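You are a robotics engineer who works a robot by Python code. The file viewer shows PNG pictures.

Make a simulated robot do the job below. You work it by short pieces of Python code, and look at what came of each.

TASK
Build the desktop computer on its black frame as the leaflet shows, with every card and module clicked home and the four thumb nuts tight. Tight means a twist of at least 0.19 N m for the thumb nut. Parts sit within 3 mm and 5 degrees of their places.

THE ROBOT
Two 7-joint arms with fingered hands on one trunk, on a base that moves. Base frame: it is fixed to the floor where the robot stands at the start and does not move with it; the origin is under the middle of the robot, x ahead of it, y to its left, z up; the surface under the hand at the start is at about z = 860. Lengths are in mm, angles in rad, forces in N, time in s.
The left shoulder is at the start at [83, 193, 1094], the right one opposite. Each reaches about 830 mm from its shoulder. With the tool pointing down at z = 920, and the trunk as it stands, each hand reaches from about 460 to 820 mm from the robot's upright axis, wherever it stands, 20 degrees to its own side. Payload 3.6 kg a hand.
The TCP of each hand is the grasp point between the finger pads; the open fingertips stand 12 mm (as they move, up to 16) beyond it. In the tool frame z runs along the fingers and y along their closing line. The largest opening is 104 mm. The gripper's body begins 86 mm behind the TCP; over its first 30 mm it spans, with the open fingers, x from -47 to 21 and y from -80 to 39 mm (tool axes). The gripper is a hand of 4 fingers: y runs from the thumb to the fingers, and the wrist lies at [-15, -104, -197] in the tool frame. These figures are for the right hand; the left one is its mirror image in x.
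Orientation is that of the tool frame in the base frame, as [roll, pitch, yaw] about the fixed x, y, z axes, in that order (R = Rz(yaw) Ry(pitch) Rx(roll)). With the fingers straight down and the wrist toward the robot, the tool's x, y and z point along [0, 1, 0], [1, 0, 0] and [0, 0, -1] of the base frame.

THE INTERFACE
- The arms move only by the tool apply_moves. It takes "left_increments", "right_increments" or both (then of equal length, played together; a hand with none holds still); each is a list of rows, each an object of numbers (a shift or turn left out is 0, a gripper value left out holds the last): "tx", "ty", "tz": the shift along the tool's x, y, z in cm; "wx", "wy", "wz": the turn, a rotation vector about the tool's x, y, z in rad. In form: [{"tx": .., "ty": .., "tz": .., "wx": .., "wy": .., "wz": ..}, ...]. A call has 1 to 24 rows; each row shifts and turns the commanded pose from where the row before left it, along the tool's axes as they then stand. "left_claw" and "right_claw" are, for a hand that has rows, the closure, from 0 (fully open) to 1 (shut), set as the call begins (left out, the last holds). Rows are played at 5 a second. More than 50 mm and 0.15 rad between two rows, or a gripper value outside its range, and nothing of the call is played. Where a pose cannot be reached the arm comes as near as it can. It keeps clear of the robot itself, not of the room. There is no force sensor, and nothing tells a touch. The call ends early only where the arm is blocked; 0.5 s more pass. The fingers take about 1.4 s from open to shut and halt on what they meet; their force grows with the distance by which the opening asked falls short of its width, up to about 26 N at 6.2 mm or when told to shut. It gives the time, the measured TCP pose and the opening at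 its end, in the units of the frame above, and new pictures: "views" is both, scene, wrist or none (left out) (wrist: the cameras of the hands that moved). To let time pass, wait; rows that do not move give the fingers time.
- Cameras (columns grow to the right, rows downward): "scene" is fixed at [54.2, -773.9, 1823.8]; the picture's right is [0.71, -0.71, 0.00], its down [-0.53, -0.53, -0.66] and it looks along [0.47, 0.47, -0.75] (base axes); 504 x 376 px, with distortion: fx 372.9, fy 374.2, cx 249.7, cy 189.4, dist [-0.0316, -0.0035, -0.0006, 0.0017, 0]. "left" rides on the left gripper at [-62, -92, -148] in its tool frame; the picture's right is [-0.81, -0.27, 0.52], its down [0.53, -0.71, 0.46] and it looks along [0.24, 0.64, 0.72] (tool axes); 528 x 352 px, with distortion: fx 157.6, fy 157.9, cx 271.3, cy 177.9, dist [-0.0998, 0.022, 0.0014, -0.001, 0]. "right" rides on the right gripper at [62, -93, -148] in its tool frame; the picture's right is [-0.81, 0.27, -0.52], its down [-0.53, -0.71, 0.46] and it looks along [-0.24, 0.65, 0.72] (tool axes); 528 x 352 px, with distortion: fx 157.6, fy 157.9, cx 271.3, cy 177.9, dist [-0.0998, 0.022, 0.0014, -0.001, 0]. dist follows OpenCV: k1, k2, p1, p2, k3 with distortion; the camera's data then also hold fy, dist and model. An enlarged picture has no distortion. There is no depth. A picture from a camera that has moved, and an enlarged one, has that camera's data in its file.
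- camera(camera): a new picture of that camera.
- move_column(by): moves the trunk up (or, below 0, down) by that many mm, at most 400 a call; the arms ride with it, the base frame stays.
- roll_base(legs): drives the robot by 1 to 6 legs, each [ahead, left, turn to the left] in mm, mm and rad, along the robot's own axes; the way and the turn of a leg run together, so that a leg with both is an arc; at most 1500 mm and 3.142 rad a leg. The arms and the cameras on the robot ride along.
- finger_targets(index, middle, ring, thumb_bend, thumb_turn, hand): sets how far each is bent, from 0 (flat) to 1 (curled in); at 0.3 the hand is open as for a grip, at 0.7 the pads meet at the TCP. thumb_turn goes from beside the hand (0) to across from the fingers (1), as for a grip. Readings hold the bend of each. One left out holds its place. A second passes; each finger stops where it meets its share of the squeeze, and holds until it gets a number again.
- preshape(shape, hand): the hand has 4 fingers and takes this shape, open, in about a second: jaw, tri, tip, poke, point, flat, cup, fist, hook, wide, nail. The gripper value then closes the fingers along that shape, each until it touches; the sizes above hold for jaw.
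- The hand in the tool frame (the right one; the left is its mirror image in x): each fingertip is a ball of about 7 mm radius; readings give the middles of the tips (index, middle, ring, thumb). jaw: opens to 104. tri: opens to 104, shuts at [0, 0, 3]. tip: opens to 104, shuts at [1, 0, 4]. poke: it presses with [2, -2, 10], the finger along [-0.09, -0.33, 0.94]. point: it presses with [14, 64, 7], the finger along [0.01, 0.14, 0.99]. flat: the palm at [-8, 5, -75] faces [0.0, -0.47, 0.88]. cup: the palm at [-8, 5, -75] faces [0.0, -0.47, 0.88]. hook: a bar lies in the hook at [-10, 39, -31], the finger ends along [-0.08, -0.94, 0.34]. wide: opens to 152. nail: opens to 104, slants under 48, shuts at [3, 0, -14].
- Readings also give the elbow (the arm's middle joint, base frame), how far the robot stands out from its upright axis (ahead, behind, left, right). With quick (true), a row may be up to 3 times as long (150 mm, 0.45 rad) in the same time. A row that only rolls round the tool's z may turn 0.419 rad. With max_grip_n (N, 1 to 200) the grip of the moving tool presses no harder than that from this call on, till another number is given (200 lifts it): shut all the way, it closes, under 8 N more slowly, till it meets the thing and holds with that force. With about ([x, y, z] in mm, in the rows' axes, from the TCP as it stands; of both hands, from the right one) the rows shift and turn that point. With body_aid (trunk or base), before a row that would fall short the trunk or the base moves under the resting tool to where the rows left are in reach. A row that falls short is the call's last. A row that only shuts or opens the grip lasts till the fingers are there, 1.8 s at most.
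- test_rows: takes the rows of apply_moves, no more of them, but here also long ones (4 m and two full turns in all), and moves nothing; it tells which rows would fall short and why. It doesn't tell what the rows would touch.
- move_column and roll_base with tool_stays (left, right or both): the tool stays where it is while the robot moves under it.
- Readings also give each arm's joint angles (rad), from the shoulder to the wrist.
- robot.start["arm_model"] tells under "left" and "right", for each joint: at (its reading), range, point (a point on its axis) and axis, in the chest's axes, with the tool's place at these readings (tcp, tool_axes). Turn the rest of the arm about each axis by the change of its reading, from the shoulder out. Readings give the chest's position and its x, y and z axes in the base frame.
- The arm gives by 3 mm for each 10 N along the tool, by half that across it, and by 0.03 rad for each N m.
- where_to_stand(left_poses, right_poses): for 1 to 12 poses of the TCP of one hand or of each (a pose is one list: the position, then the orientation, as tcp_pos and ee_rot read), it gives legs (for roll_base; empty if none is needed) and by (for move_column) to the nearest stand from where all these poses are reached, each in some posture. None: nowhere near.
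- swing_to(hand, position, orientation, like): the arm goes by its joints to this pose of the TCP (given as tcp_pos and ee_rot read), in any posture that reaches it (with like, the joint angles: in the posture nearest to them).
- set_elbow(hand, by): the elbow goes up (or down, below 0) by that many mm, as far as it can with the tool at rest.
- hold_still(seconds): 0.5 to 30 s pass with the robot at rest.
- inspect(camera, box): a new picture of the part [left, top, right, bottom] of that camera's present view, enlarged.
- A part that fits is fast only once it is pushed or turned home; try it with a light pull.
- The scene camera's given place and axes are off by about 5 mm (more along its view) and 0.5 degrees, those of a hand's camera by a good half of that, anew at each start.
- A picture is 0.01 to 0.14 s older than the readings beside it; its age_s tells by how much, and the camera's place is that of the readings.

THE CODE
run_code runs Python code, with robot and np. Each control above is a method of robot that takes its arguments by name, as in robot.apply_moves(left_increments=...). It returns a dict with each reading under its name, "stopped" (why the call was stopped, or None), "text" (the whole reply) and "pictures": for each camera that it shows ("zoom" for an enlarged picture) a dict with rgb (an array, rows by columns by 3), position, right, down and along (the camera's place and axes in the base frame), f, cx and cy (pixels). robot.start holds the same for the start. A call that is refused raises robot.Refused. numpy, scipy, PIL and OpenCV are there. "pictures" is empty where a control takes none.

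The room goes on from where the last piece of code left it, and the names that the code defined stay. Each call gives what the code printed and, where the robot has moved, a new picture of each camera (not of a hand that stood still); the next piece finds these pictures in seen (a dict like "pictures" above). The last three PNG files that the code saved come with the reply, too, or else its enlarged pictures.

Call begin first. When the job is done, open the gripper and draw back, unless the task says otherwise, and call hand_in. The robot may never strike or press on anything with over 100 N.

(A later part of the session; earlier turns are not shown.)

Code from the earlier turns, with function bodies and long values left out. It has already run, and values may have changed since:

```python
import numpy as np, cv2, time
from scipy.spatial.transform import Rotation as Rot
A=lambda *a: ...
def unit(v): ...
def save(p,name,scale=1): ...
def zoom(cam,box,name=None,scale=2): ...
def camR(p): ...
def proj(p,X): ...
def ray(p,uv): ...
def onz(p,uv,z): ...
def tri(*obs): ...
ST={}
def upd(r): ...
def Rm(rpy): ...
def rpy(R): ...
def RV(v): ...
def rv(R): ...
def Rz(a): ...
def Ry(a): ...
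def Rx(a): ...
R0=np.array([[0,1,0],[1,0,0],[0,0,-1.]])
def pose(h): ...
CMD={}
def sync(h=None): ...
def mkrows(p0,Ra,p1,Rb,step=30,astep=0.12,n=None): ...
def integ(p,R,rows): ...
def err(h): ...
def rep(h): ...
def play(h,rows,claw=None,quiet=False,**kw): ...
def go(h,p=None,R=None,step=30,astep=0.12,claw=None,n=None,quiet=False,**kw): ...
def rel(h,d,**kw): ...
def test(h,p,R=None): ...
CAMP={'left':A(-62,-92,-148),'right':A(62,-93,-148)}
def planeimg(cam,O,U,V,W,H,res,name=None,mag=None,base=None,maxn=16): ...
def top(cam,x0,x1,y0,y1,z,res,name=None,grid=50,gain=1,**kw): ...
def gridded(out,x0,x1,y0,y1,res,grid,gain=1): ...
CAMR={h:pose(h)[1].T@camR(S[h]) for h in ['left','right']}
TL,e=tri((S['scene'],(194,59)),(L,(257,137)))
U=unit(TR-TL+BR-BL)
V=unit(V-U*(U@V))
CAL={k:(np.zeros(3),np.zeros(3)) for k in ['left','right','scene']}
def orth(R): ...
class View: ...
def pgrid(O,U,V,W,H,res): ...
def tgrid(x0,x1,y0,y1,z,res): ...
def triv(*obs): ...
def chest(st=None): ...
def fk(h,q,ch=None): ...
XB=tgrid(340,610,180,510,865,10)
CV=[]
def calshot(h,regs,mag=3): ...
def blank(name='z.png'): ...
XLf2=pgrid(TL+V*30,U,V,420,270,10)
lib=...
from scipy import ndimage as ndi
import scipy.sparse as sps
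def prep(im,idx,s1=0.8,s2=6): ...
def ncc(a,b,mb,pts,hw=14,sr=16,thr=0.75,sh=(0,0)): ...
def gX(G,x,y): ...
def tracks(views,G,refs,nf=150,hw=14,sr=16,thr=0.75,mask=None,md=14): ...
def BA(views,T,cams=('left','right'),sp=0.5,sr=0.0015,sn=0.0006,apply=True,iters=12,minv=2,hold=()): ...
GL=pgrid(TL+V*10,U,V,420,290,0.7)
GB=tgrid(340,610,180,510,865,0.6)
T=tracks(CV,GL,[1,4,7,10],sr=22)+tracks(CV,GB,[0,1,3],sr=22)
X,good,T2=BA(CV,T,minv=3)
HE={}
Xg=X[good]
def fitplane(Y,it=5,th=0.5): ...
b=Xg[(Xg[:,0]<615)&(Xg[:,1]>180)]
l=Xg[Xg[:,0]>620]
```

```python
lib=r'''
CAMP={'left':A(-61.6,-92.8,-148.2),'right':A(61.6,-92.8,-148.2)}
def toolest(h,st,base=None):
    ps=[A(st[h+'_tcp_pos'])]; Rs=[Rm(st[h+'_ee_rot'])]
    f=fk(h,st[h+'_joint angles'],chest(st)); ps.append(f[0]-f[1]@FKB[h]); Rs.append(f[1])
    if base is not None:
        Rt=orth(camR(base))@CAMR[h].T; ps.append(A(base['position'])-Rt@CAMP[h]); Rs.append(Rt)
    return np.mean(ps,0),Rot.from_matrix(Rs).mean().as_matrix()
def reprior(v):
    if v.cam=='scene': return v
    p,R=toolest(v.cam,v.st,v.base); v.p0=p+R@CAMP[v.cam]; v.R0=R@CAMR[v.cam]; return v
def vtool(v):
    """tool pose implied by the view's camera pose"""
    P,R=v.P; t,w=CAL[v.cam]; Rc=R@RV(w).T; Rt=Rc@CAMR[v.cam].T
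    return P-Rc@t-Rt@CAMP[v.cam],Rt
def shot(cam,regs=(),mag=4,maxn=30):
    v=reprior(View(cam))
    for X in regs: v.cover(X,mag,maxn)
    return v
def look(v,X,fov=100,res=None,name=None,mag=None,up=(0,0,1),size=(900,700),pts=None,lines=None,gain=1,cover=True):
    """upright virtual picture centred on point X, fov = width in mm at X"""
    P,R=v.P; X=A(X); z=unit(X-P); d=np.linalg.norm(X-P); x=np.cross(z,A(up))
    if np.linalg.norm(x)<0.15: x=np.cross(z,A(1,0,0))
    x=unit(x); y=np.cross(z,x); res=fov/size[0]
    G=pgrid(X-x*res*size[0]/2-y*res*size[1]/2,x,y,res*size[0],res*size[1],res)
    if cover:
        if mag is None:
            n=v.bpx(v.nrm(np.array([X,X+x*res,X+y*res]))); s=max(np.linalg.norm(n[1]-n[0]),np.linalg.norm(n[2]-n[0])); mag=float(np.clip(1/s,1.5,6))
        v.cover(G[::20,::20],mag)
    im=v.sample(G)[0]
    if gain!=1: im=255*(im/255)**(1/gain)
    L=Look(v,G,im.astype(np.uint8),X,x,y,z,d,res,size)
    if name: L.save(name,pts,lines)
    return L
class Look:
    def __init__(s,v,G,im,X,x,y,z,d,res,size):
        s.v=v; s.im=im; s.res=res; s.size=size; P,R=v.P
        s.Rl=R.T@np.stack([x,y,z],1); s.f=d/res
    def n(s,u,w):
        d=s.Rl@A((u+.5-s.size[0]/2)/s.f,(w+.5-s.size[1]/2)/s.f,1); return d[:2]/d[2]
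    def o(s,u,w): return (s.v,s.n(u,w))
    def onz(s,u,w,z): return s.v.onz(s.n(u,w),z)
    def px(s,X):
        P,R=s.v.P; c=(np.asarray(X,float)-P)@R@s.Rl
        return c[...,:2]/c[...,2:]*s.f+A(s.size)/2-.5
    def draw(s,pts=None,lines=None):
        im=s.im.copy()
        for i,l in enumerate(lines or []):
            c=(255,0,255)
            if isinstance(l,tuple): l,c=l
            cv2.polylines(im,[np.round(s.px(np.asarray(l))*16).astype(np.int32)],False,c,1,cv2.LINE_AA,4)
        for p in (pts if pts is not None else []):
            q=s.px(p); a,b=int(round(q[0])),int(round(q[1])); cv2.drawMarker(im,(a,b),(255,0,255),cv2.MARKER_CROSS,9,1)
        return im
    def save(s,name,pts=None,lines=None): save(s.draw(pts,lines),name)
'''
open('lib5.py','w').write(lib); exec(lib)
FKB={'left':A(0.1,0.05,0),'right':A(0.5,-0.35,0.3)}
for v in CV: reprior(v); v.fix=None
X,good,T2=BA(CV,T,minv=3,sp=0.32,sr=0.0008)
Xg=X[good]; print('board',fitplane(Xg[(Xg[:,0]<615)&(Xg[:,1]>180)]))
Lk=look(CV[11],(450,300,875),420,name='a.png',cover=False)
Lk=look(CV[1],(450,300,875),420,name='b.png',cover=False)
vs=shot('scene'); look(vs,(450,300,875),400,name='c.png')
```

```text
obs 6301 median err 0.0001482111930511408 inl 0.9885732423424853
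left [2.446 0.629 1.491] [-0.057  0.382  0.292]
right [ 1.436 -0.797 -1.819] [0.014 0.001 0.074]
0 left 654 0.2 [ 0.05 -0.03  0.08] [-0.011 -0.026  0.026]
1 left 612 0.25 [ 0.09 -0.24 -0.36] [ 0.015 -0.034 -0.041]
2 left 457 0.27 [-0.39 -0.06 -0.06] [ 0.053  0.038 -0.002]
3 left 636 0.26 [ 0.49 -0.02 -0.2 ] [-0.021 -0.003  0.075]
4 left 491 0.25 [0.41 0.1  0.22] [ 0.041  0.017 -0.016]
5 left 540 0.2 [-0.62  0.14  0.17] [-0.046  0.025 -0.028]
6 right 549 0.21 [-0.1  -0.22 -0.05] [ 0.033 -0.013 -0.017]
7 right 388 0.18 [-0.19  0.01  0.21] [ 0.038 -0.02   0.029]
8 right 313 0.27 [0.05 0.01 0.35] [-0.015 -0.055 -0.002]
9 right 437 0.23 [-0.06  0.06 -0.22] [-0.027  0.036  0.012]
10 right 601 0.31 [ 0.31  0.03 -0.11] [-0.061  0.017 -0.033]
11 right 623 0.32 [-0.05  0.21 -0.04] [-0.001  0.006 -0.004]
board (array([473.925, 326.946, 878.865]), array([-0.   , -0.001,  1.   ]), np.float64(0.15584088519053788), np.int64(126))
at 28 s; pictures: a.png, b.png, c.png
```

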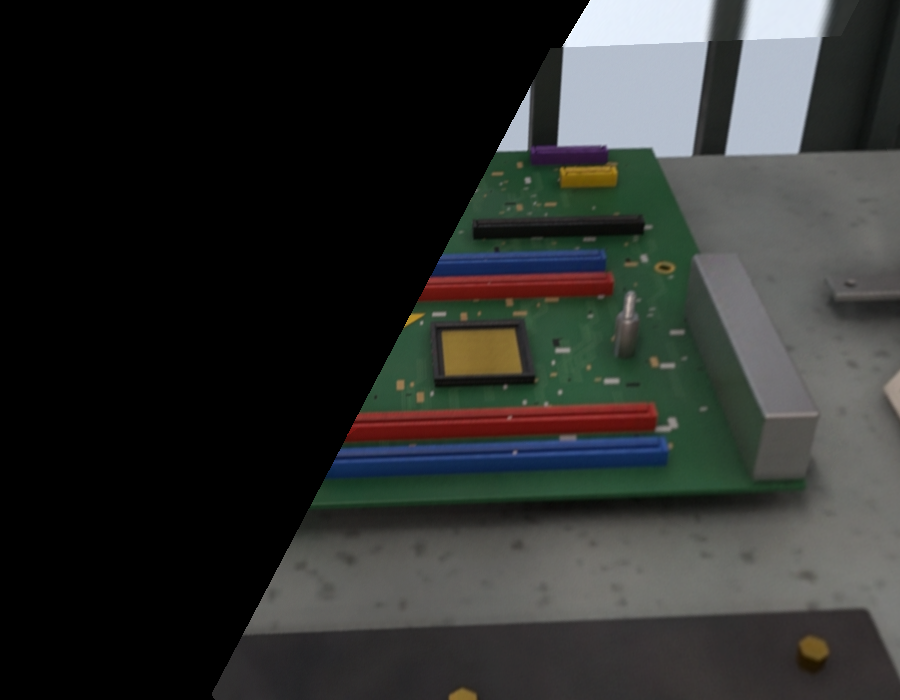

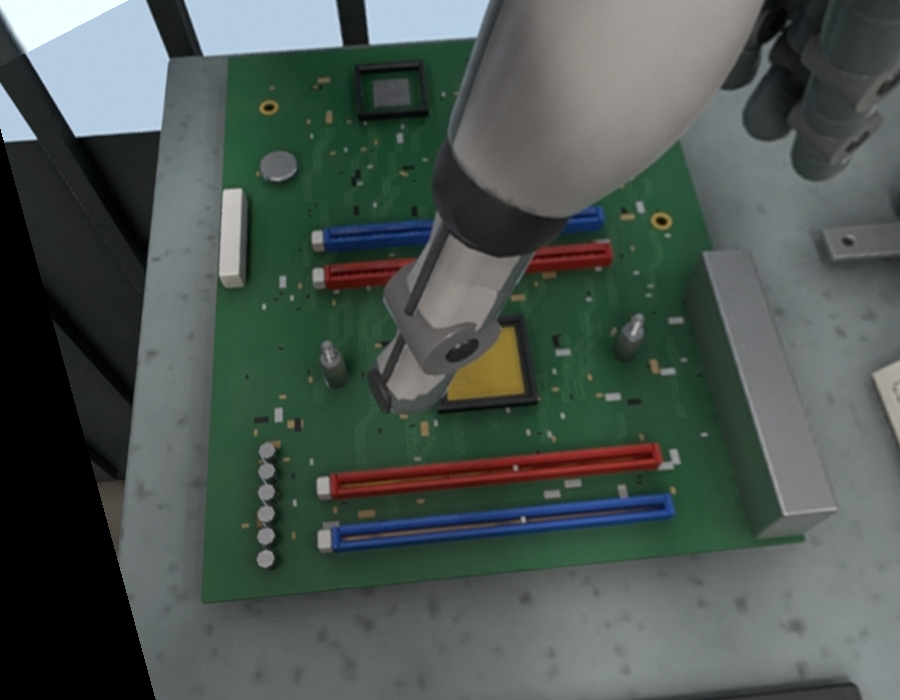

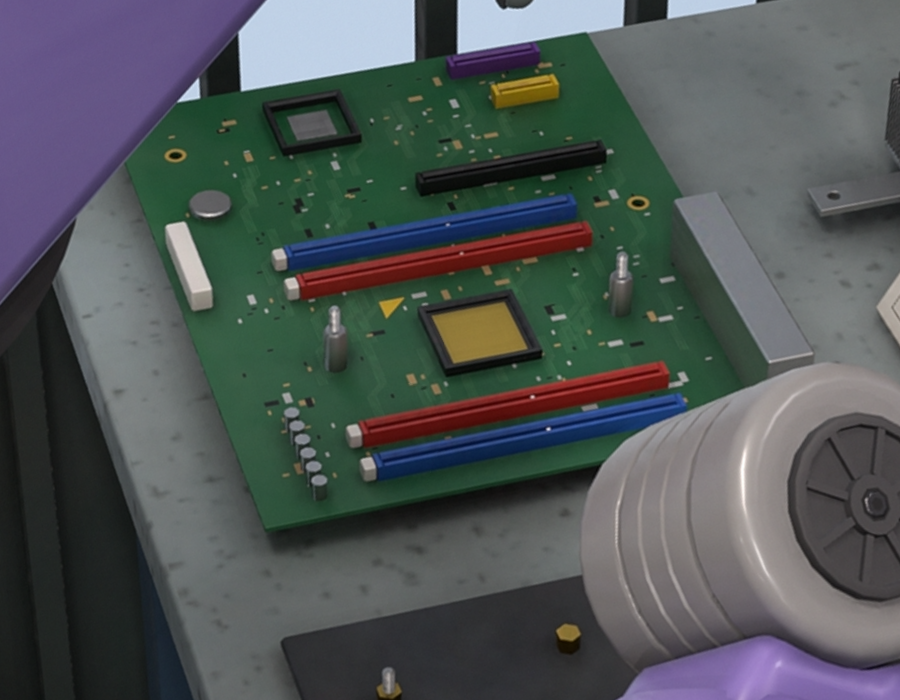

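```python
vs.cover(GL[::20,::20],4); vs.cover(tgrid(340,610,180,510,879,10),5)
AV=CV+[vs]
cL,nL,_,_=fitplane(Xg[Xg[:,0]>620]); U=unit(np.cross(nL,[0,0,1]))*-1; U=U*np.sign(-U[1]); V=np.cross(nL,U); V=V*np.sign(-V[2]); TL=TL-nL*((TL-cL)@nL)
GL=pgrid(TL+V*10,U,V,420,290,0.7); GB=tgrid(340,610,180,510,878.8,0.55)
GT=tgrid(300,640,-200,200,863,0.7)
T=tracks(AV,GL,[1,4,7,10],sr=22)+tracks(AV,GB,[0,1,3],sr=22)
X,good,T2=BA(AV,T,cams=('left','right','scene'),minv=3,sp=0.32,sr=0.0008)
Xg=X[good]; print('board',fitplane(Xg[(Xg[:,0]<615)&(Xg[:,1]>180)]))
T3=tracks(AV,tgrid(560,760,-230,520,862,0.7),[0,1,5,6],sr=12,thr=0.7)
Y=[triv(*[(AV[i],n) for i,n in t.items()]) for t in T3 if len(t)>=3]; Y=np.array([y[0] for y in Y if y[1].max()<0.3 and y[0][2]<870]); print(Y)
im=CV[0].sample(tgrid(330,620,180,510,878.8,0.25))[0]; save(gridded(im.astype(np.uint8),330,620,180,510,0.25,50),'a.png')
```

```text
obs 7091 median err 0.00012958772351273545 inl 0.9911154985192497
left [2.697 0.705 1.648] [-0.062  0.369  0.297]
right [ 1.197 -0.725 -1.638] [ 0.015 -0.011  0.076]
scene [-0.096  1.372 -5.677] [-0.212  0.273  0.019]
0 left 744 0.18 [ 0.09 -0.16 -0.03] [-0.018 -0.036  0.023]
1 left 645 0.26 [ 0.05 -0.3  -0.34] [ 0.018 -0.039 -0.034]
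2 left 490 0.25 [-0.45 -0.04 -0.03] [ 0.053  0.042 -0.003]
3 left 706 0.21 [ 0.53 -0.01 -0.14] [-0.022  0.005  0.077]
4 left 500 0.22 [0.41 0.14 0.22] [ 0.045  0.021 -0.018]
5 left 540 0.2 [-0.59  0.19  0.16] [-0.044  0.025 -0.027]
6 right 559 0.2 [-0.02 -0.11 -0.1 ] [ 0.035 -0.013 -0.016]
7 right 391 0.18 [-0.21  0.03  0.2 ] [ 0.037 -0.019  0.033]
8 right 324 0.26 [-0.05  0.05  0.36] [-0.015 -0.051 -0.003]
9 right 435 0.22 [-0.04  0.07 -0.18] [-0.027  0.038  0.017]
10 right 611 0.29 [ 0.33  0.   -0.1 ] [-0.058  0.017 -0.038]
11 right 634 0.31 [-0.    0.18 -0.07] [ 0.002  0.004 -0.007]
12 scene 512 0.13 [-0. -0.  0.] [-0.  0. -0.]
board (array([464.42 , 339.112, 879.079]), array([ 0.   , -0.002,  1.   ]), np.float64(0.1296629546264923), np.int64(144))
[[640.984 252.182 867.661]]
at 28 s; pictures: a.png
```

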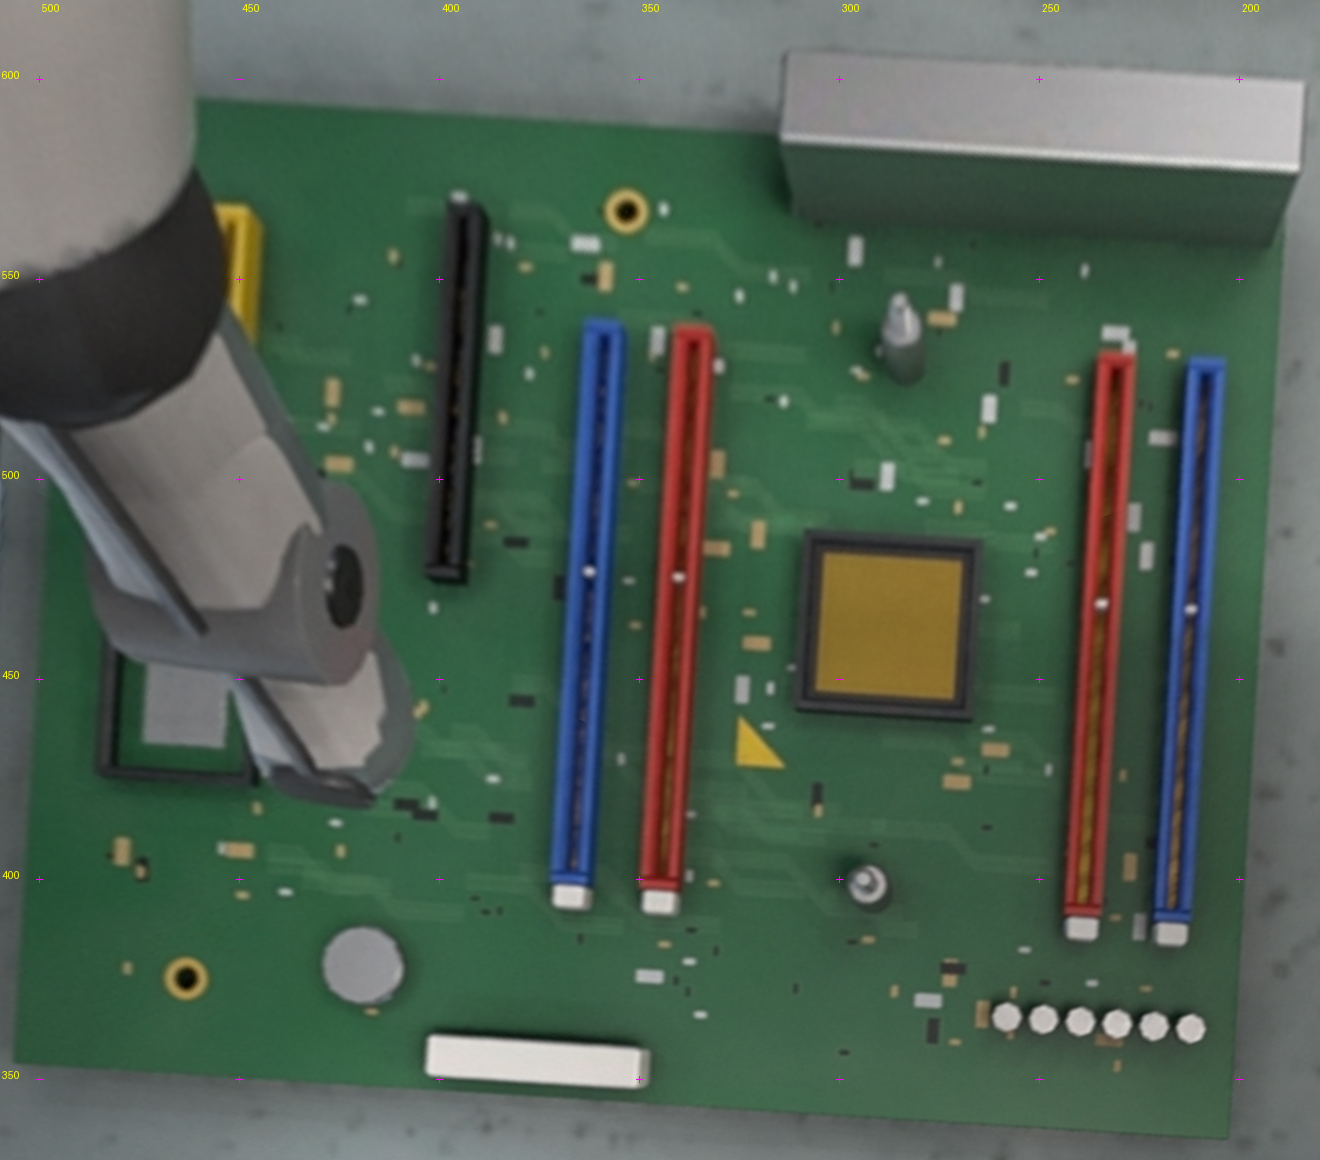

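```python
go('right',[540,-120,1130],Ry(0)@R0)
test('left',[500,190,1060],Rz(-25)@Ry(-25)@R0)
go('left',[500,190,1060],Rz(-25)@Ry(-25)@R0)
v=shot('left'); Lk=look(v,(520,-120,1180),260,name='a.png',size=(900,800))
```

```text
r t30 p [ 540.  -120.4 1130.8] err [-0.  -0.4  0.8] [ 0.1  0.1 -0.3] w 103.7 q [ 2.58  0.69 -1.37  1.76 -1.72  1.67 -2.09] 
every row is in reach
left fingertips at the last pose, as now bent (base frame): [[547.0, 163.0, 1080.0], [555.0, 178.0, 1080.0], [562.0, 194.0, 1084.0], [453.0, 213.0, 1032.0]]
l t32 p [ 499.7  191.7 1060.1] err [-0.3  1.7  0.1] [-0.2  0.1  0.1] w 103.7 q [ 2.42  1.39 -1.48  2.32  1.24 -0.88  0.7 ]
at 32 s; pictures: scene, right, left, a.png
```

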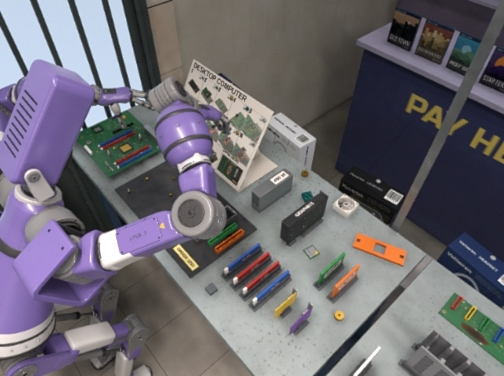

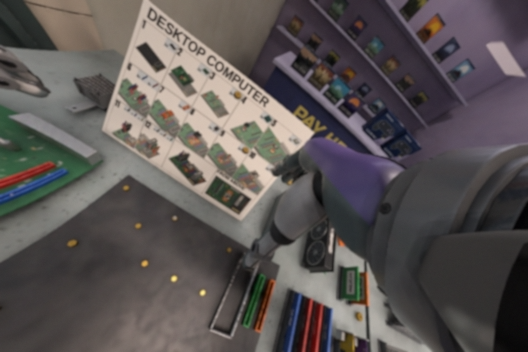

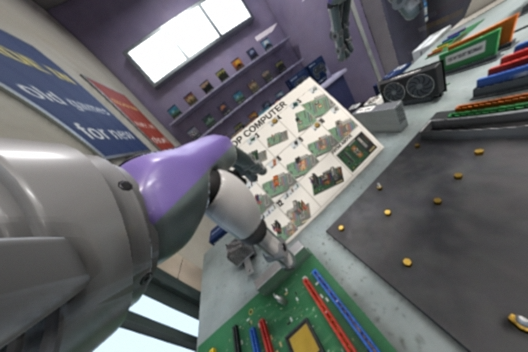

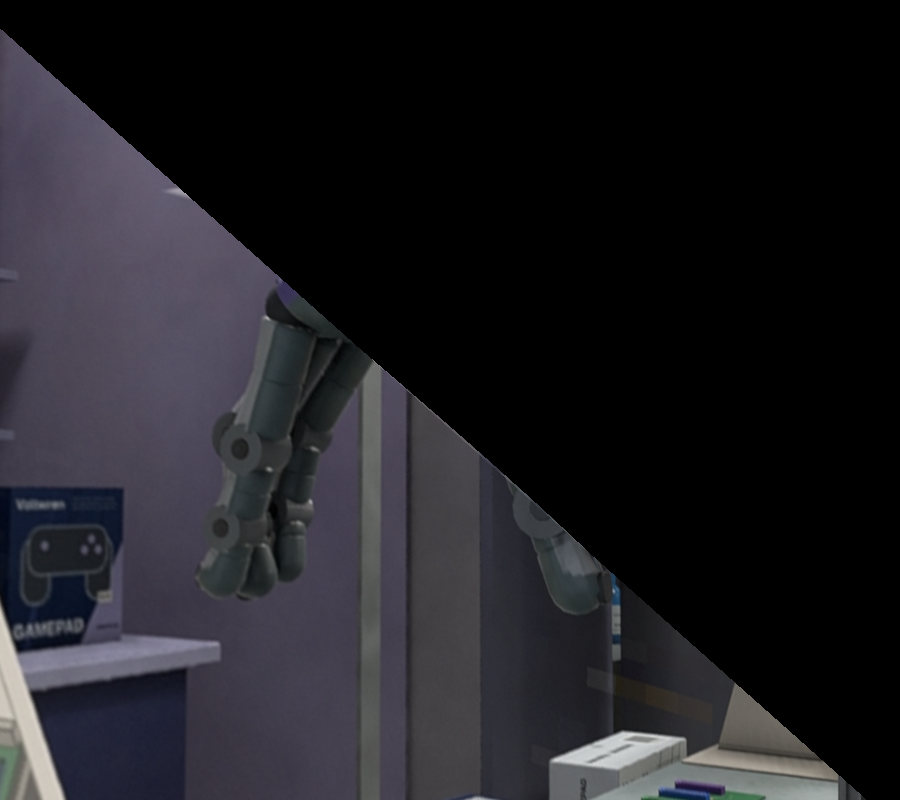

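```python
go('right',[520,-110,1010],R0)
def sideview(v,h,res=0.25,y0=-70,y1=70,z0=-90,z1=25,x=0):
    p,R=toolest(h,ST); G=pgrid(p+R@A(x,y1,z0),-R[:,1],R[:,2],y1-y0,z1-z0,res)
    v.cover(G[::20,::20],4); im=v.sample(G)[0]; im=(255*(im/255)**0.65).astype(np.uint8)
    for y in range(-60,61,10):
        for z in range(-80,21,10):
            cv2.drawMarker(im,(int((y1-y)/res),int((z-z0)/res)),(255,0,255) if y or z else (255,255,0),cv2.MARKER_CROSS,5 if y or z else 12,1)
    return im
ims=[]
def claw(h,c,n=1,quiet=False,**kw):
    r=upd(robot.apply_moves(**{h+'_increments':[{}]*n,h+'_claw':c},**kw))
    if not quiet: print(h,'claw',c,'w',ST[h+'_width'],ST[h+'_fingertips'],ST[h+'_bend'],r['stopped'] or '')
    return r
def shape(h,s):
    r=upd(robot.preshape(shape=s,hand=h)); print(h,s,'w',ST[h+'_width'],ST[h+'_fingertips'],r['stopped'] or ''); return r
for s,c in [('jaw',0.68),('jaw',0.93),('tri',0.75),('tip',0.93),('nail',0.65),('poke',None)]:
    shape('right',s)
    if c is not None: claw('right',c)
    im=sideview(shot('left'),'right'); cv2.putText(im,f'{s} {c}',(5,20),0,0.7,(255,255,0),2); ims.append(im)
save(np.vstack([np.hstack(ims[:3]),np.hstack(ims[3:])]),'a.png')
```

```text
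r t34 p [ 519.1 -109.1 1010.5] err [-0.9  0.9  0.5] [ 0.2 -0.1 -0.3] w 103.7 q [ 2.4   0.78 -1.48  2.07 -1.91  1.54 -1.86] 
right jaw w 103.7 [[6.5, 58.4, 3.3], [-10.4, 58.5, 4.8], [-27.7, 59.4, -0.1], [-0.2, -59.4, 2.2]] 
right claw 0.68 w 31.4 [[5.8, 21.0, 3.9], [-10.5, 23.4, 3.9], [-27.1, 23.8, -0.1], [-0.4, -22.1, 2.2]] [0.59, 0.58, 0.57, 0.58, 1.0] 
right jaw w 96.5 [[5.8, 54.7, 4.0], [-10.1, 57.1, 3.7], [-27.8, 56.6, 0.9], [-0.2, -57.2, 2.6]] 
right claw 0.93 w 8.6 [[5.8, 6.5, 2.5], [-11.1, 9.2, 3.0], [-28.3, 11.5, 0.0], [0.8, -4.8, 0.4]] [0.71, 0.7, 0.67, 0.76, 1.0] 
right tri w 102.3 [[9.6, 57.1, 2.5], [-9.1, 57.3, 4.9], [-24.6, -7.2, -53.5], [-1.1, -57.9, 2.3]] 
right claw 0.75 w 26.7 [[9.4, 19.3, 3.3], [-8.1, 18.4, 3.9], [-24.6, -7.0, -55.2], [0.2, -20.6, 3.4]] [0.61, 0.61, 0.95, 0.59, 1.0] 
right tip w 95.8 [[0.6, 57.1, 2.9], [-9.0, -4.1, -43.8], [-24.6, -7.0, -55.2], [-0.3, -57.5, 2.2]] 
right claw 0.93 w 7.2 [[0.2, 9.4, 4.1], [-9.0, -3.5, -46.5], [-24.6, -7.0, -55.2], [-0.3, -12.1, 2.7]] [0.67, 0.93, 0.95, 0.67, 1.0] 
right nail w 94.5 [[0.8, 54.0, 4.0], [-9.0, -3.5, -46.5], [-24.6, -7.0, -55.2], [0.0, -58.0, 1.4]] 
right claw 0.65 w 36.6 [[1.0, 25.2, -14.5], [-9.0, -3.5, -46.5], [-24.6, -7.0, -55.2], [0.6, -26.7, -14.9]] [0.67, 0.93, 0.95, 0.45, 1.0] 
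right poke w 0.0 [[2.2, 3.0, 3.8], [-9.7, -3.0, -42.0], [-24.7, -7.0, -52.0], [11.0, 2.2, -39.2]]
at 50 s; pictures: scene, right, a.png
```

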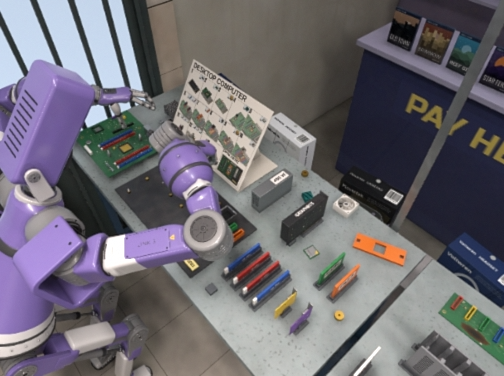

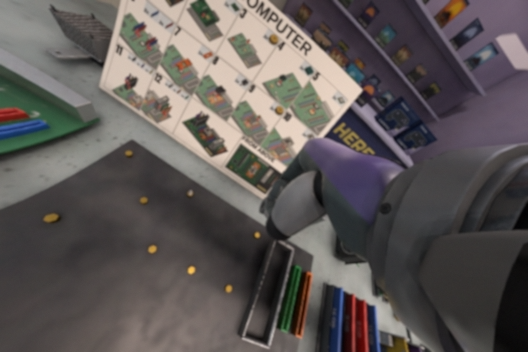

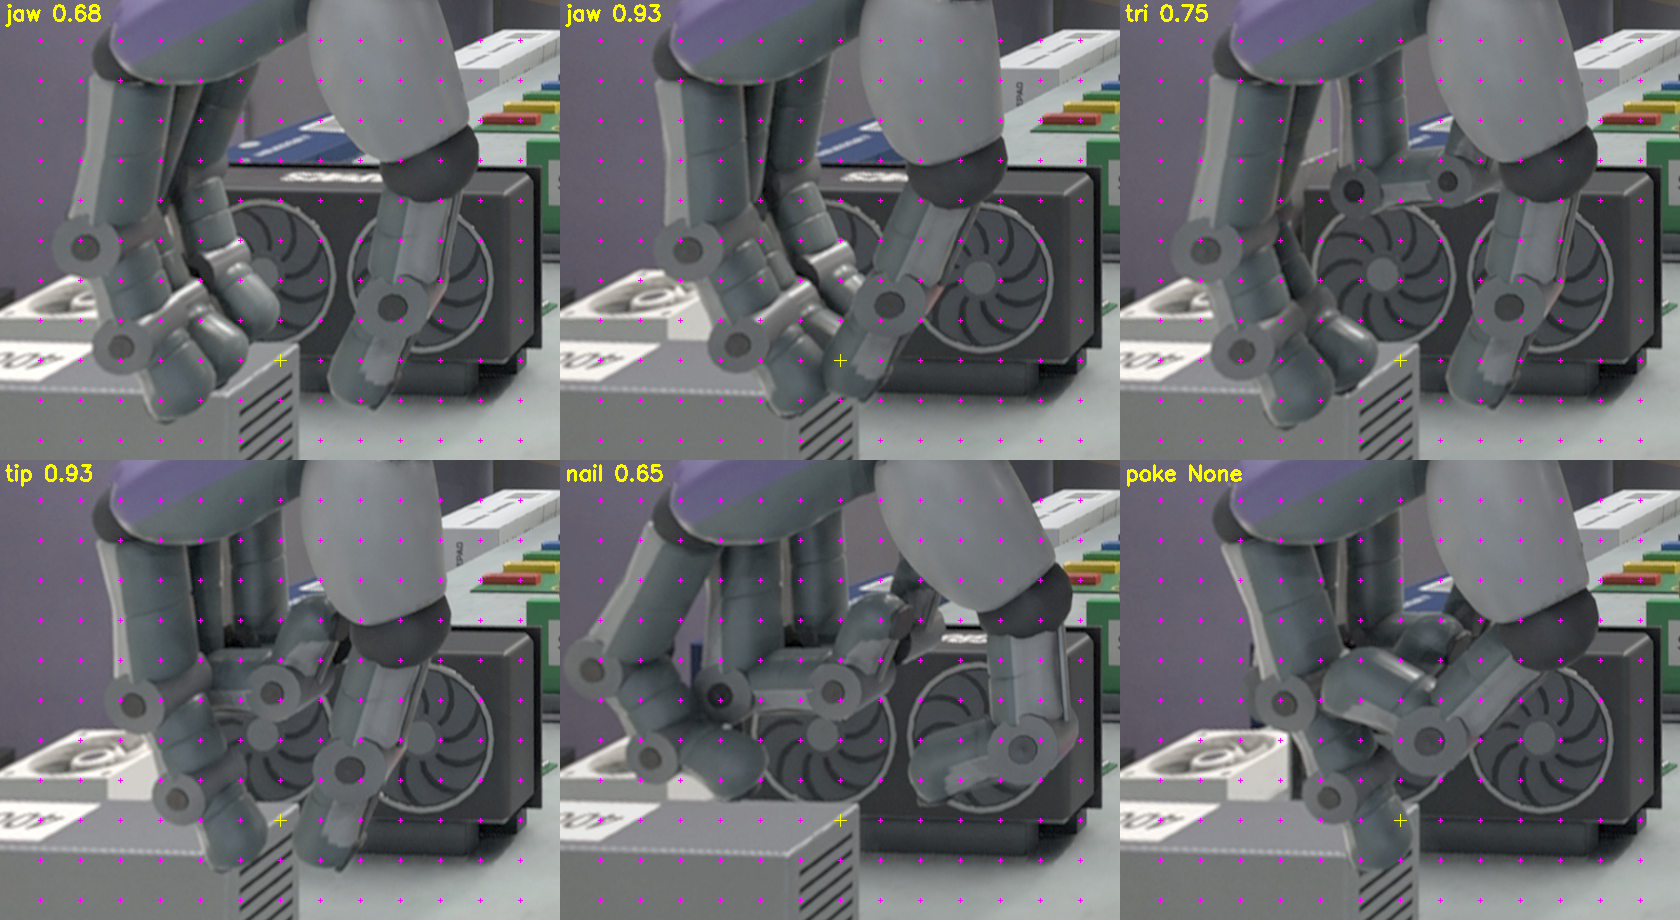

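```python
shape('right','jaw')
XFr=tgrid(290,600,-320,160,868,10)
FV=[shot('left',[XFr],5),shot('right',[XFr],5),shot('scene',[XFr],5)]
print([len(v.tiles) for v in FV])
TR_=[(ST['chest position'],ST['chest axes'],ST['trunk travel left (down, up)'])]
for by in [70,70]:
    r=upd(robot.move_column(by=by)); TR_.append((ST['chest position'],ST['chest axes'],ST['trunk travel left (down, up)'])); print(r['stopped'],ST['stands out'],ST['left_tcp_pos'],ST['right_tcp_pos'])
for t in TR_: print(t)
sync()
FV+=[shot('left',[XFr],5),shot('right',[XFr],5)]
for i,n in zip([0,1,3],'abc'):
    im=FV[i].sample(tgrid(290,610,-320,160,868,0.35))[0]; save(gridded(im.astype(np.uint8),290,610,-320,160,0.35,50,1.3),n+'.png')
```

```text
right jaw w 97.6 [[4.6, 55.3, 3.7], [-10.5, 57.2, 4.4], [-24.8, 53.4, 2.1], [-0.1, -56.4, 3.4]] 
[11, 15, 4]
None [596.0, 260.0, 558.0, 451.0] [500.3, 191.3, 1128.7] [520.7, -109.8, 1079.7]
None [597.0, 260.0, 542.0, 444.0] [501.7, 191.8, 1198.1] [522.2, -110.1, 1148.6]
([65.7, 0.4, 1104.2], [[0.8387, 0.0, -0.5446], [0.0, 1.0, 0.0], [0.5446, 0.0, 0.8387]], [-325.0, 211.0])
([54.3, -0.6, 1171.2], [[0.8774, 0.0, -0.4798], [0.0, 1.0, 0.0], [0.4798, 0.0, 0.8774]], [-395.0, 141.0])
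([33.9, 0.1, 1243.8], [[0.9318, 0.0, -0.3631], [0.0, 1.0, 0.0], [0.3631, 0.0, 0.9318]], [-465.0, 71.0])
at 54 s; pictures: scene, right, left, a.png, b.png, c.png
```

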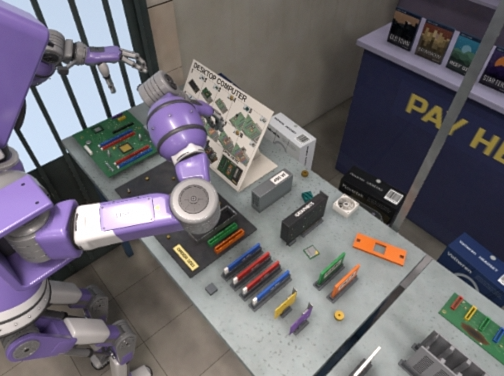

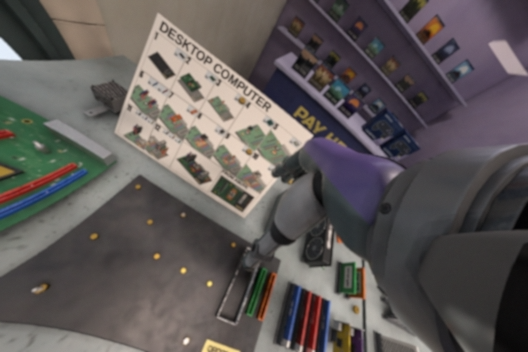

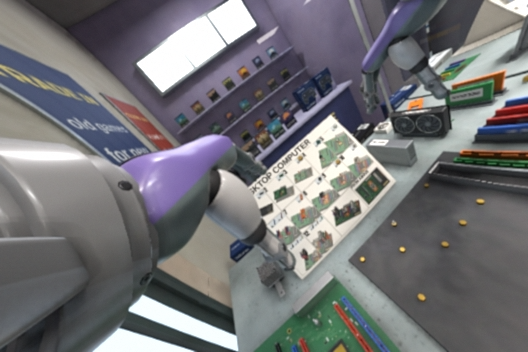

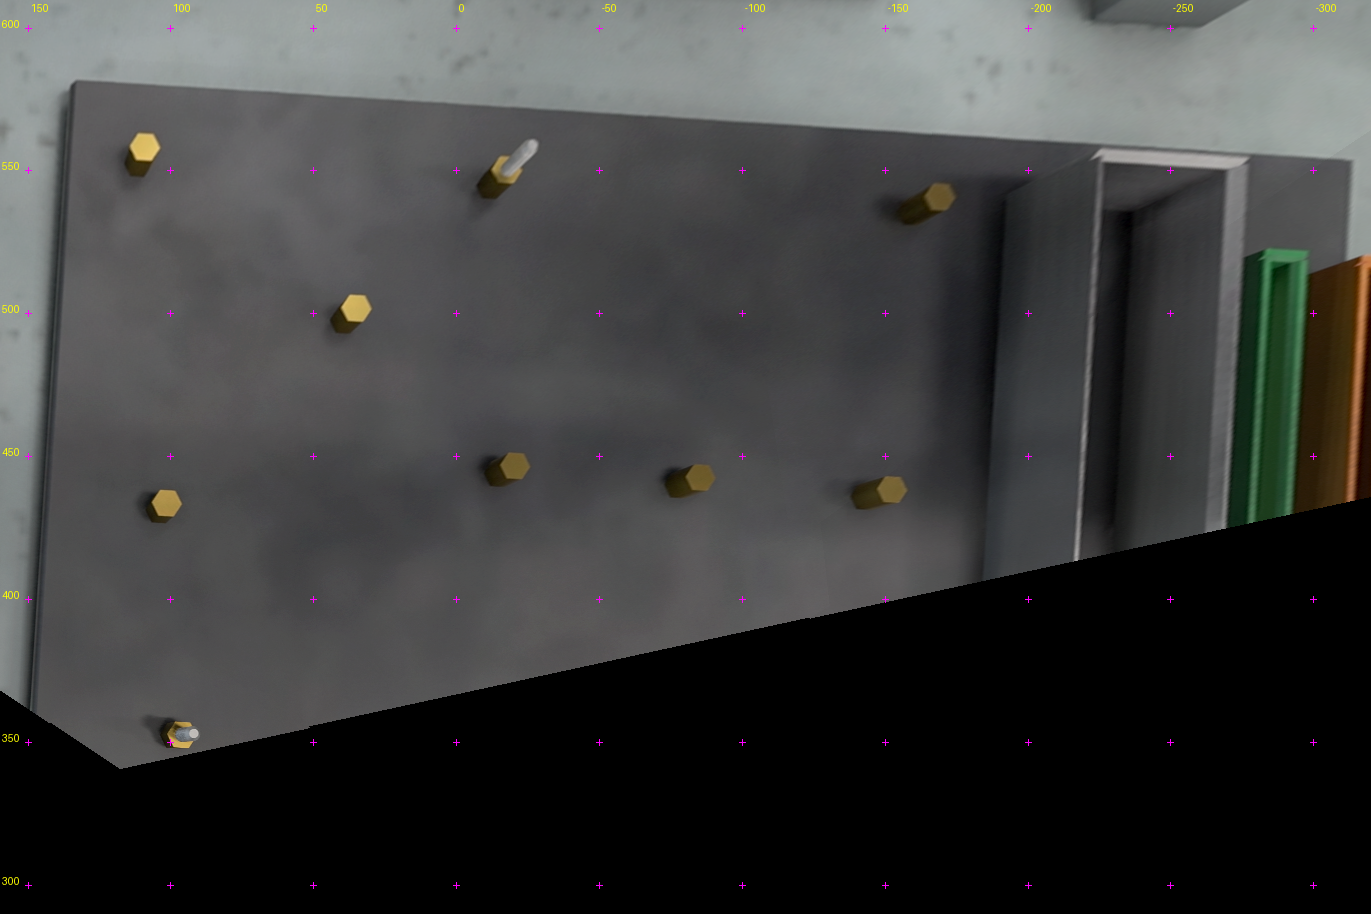

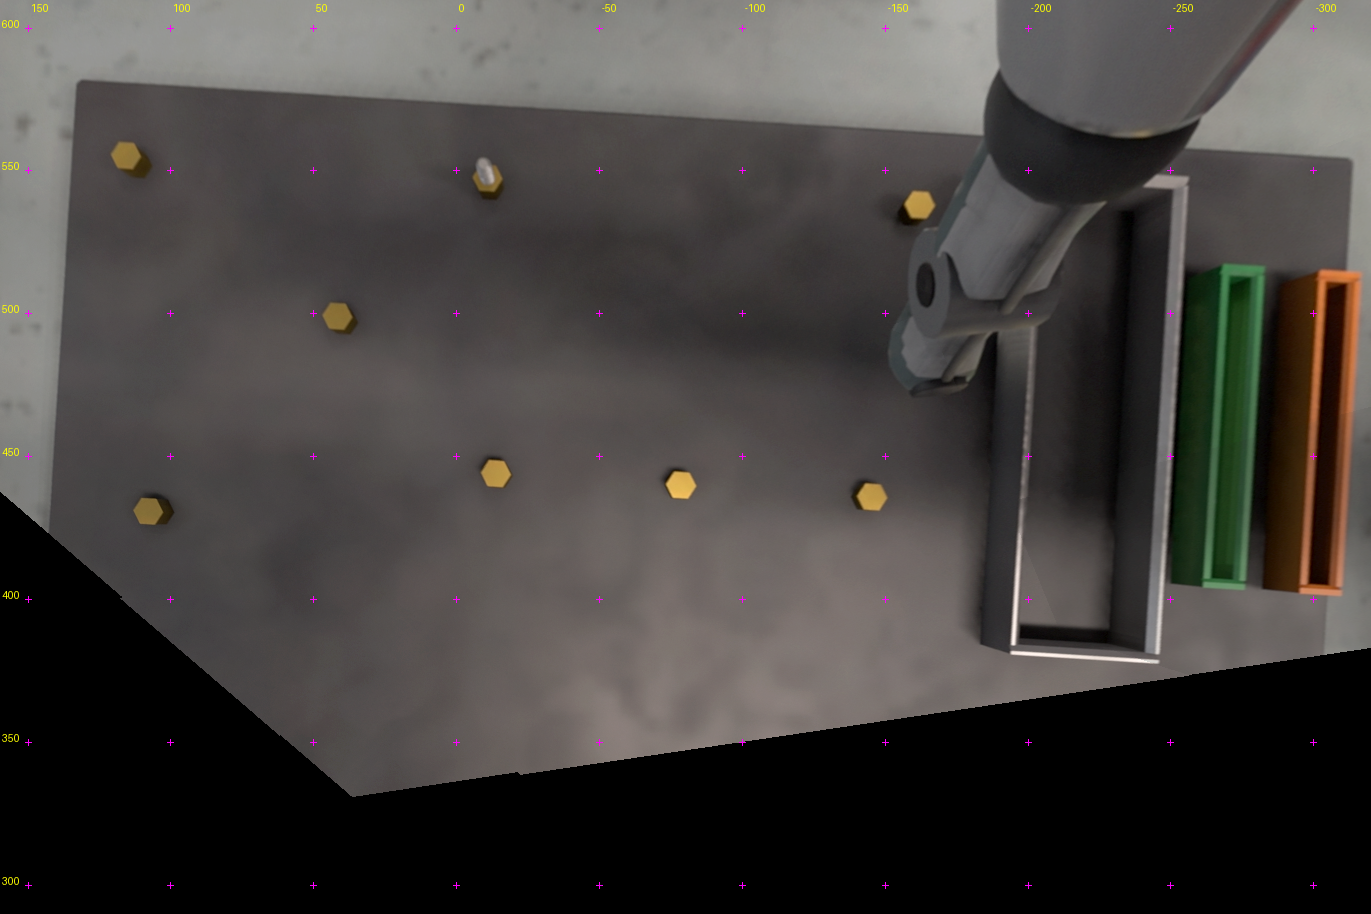

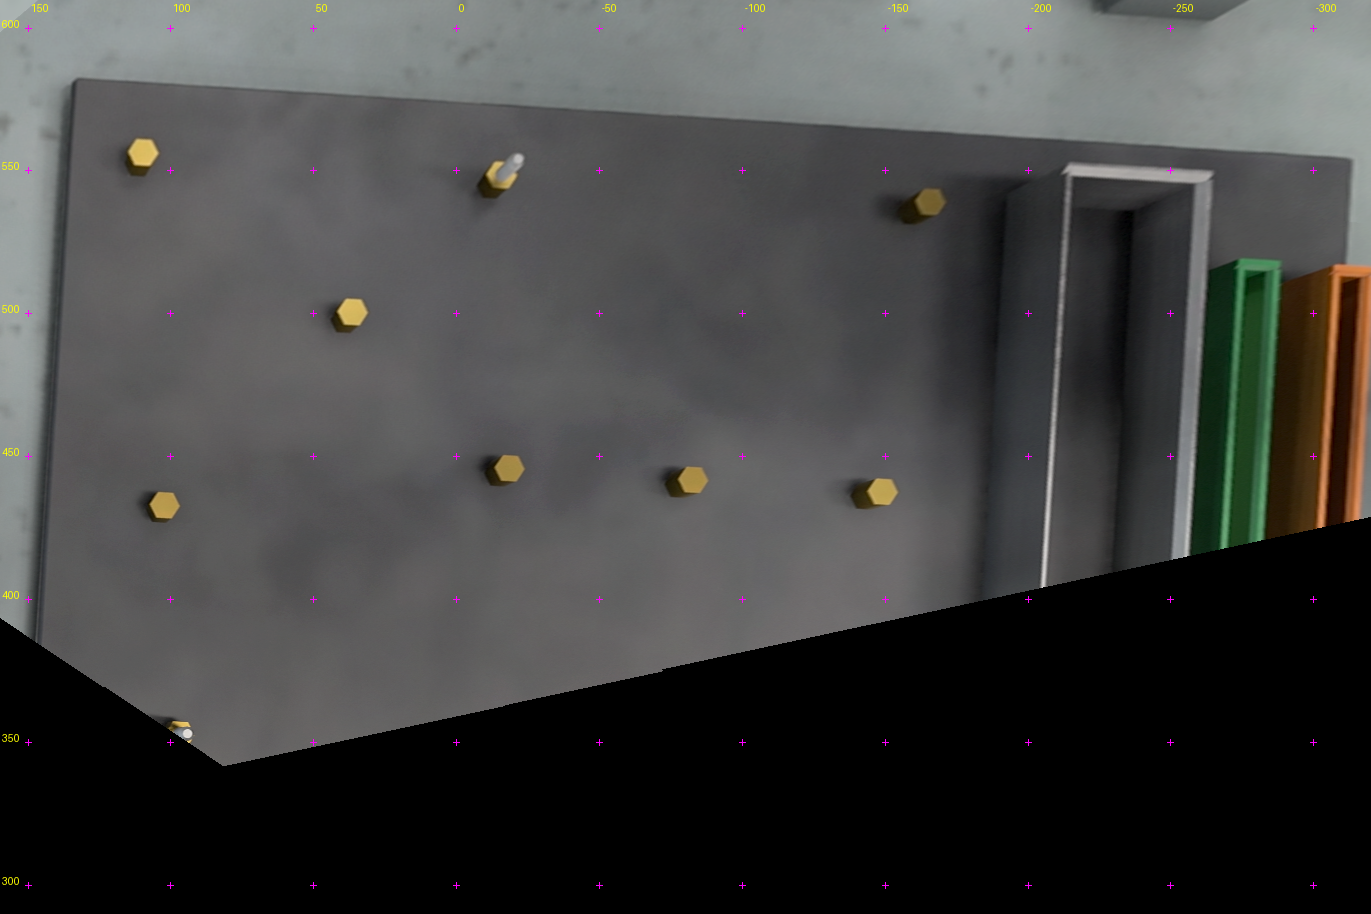

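```python
def on(G,v,c,r): return (v,v.nrm(gX(G,c,r)))
G=tgrid(290,610,-320,160,868,0.35)
for nm,a,b,c in [('so1',(144.5,147.5),(126,156),(143,152.5)),('so2',(356,308),(338,316.5),(352,312)),('so3',(515,466),(496,473),(510,468.5)),('so4',(892,489),(872,496.5),(882,492)),('stud1',(531,145.5),(484,163),(517,159)),('bay',(1249,157),(1189,177),(1214,172)),('green',(1308,251),(1265,267),(1281,262)),('corner',(77,80),(78,80),(77,78.5))]:
    print(nm,triv(on(G,FV[0],*a),on(G,FV[1],*b),on(G,FV[3],*c)))
def patches(views,X,size=30,res=0.1,name=None,gain=1.2,mark=True,R=np.eye(3),cover=False):
    out=[];Gs=pgrid(A(X)+R@A(size/2,size/2,0),R@A(0,-1,0),R@A(-1,0,0),size,size,res)
    for v in views:
        if cover: v.cover(Gs[::10,::10],6)
        im=(255*(v.sample(Gs)[0]/255)**(1/gain)).astype(np.uint8); c=im.shape[0]//2
        if mark:
            for a,b in [((c,0),(c,c//3)),((c,2*c),(c,2*c-c//3)),((0,c),(c//3,c)),((2*c,c),(2*c-c//3,c))]: cv2.line(im,a,b,(255,0,255),1)
            im[c,c]=(255,0,0)
        out.append(im)
    o=np.hstack(out)
    if name: save(o,name)
    return o,Gs
a,G1=patches([FV[0],FV[1],FV[2],FV[3],FV[4]],(545,-12,886)); b,G2=patches([FV[0],CV[11],FV[2],FV[3],FV[4]],(353,99,886))
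save(np.vstack([a,b]),'a.png')
a,_=patches([CV[0],CV[1],CV[3],CV[11],vs],(535,350,887),60,0.2);b,_=patches([CV[0],CV[1],CV[3],CV[11],vs],(530,285,905),60,0.2);c,_=patches([CV[0],CV[1],CV[3],CV[11],vs],(570,200,909),60,0.2)
save(np.vstack([a,b,c]),'b.png')
```

```text
so1 (array([552.153, 111.495, 875.821]), array([0.16, 0.36, 0.32]))
so2 (array([497.601,  39.415, 875.438]), array([0.2 , 0.42, 0.23]))
so3 (array([443.873, -14.653, 875.696]), array([0.09, 0.1 , 0.12]))
so4 (array([ 435.876, -142.662,  875.79 ]), array([0.12, 0.15, 0.15]))
stud1 (array([545.065, -11.884, 886.017]), array([0.03, 0.08, 0.07]))
bay (array([ 538.69 , -240.88 ,  889.884]), array([0.24, 0.15, 0.19]))
green (array([ 511.521, -269.974,  884.074]), array([0.22, 0.12, 0.1 ]))
corner (array([582.225, 132.808, 867.639]), array([0.08, 0.21, 0.29]))
at 54 s; pictures: a.png, b.png
```

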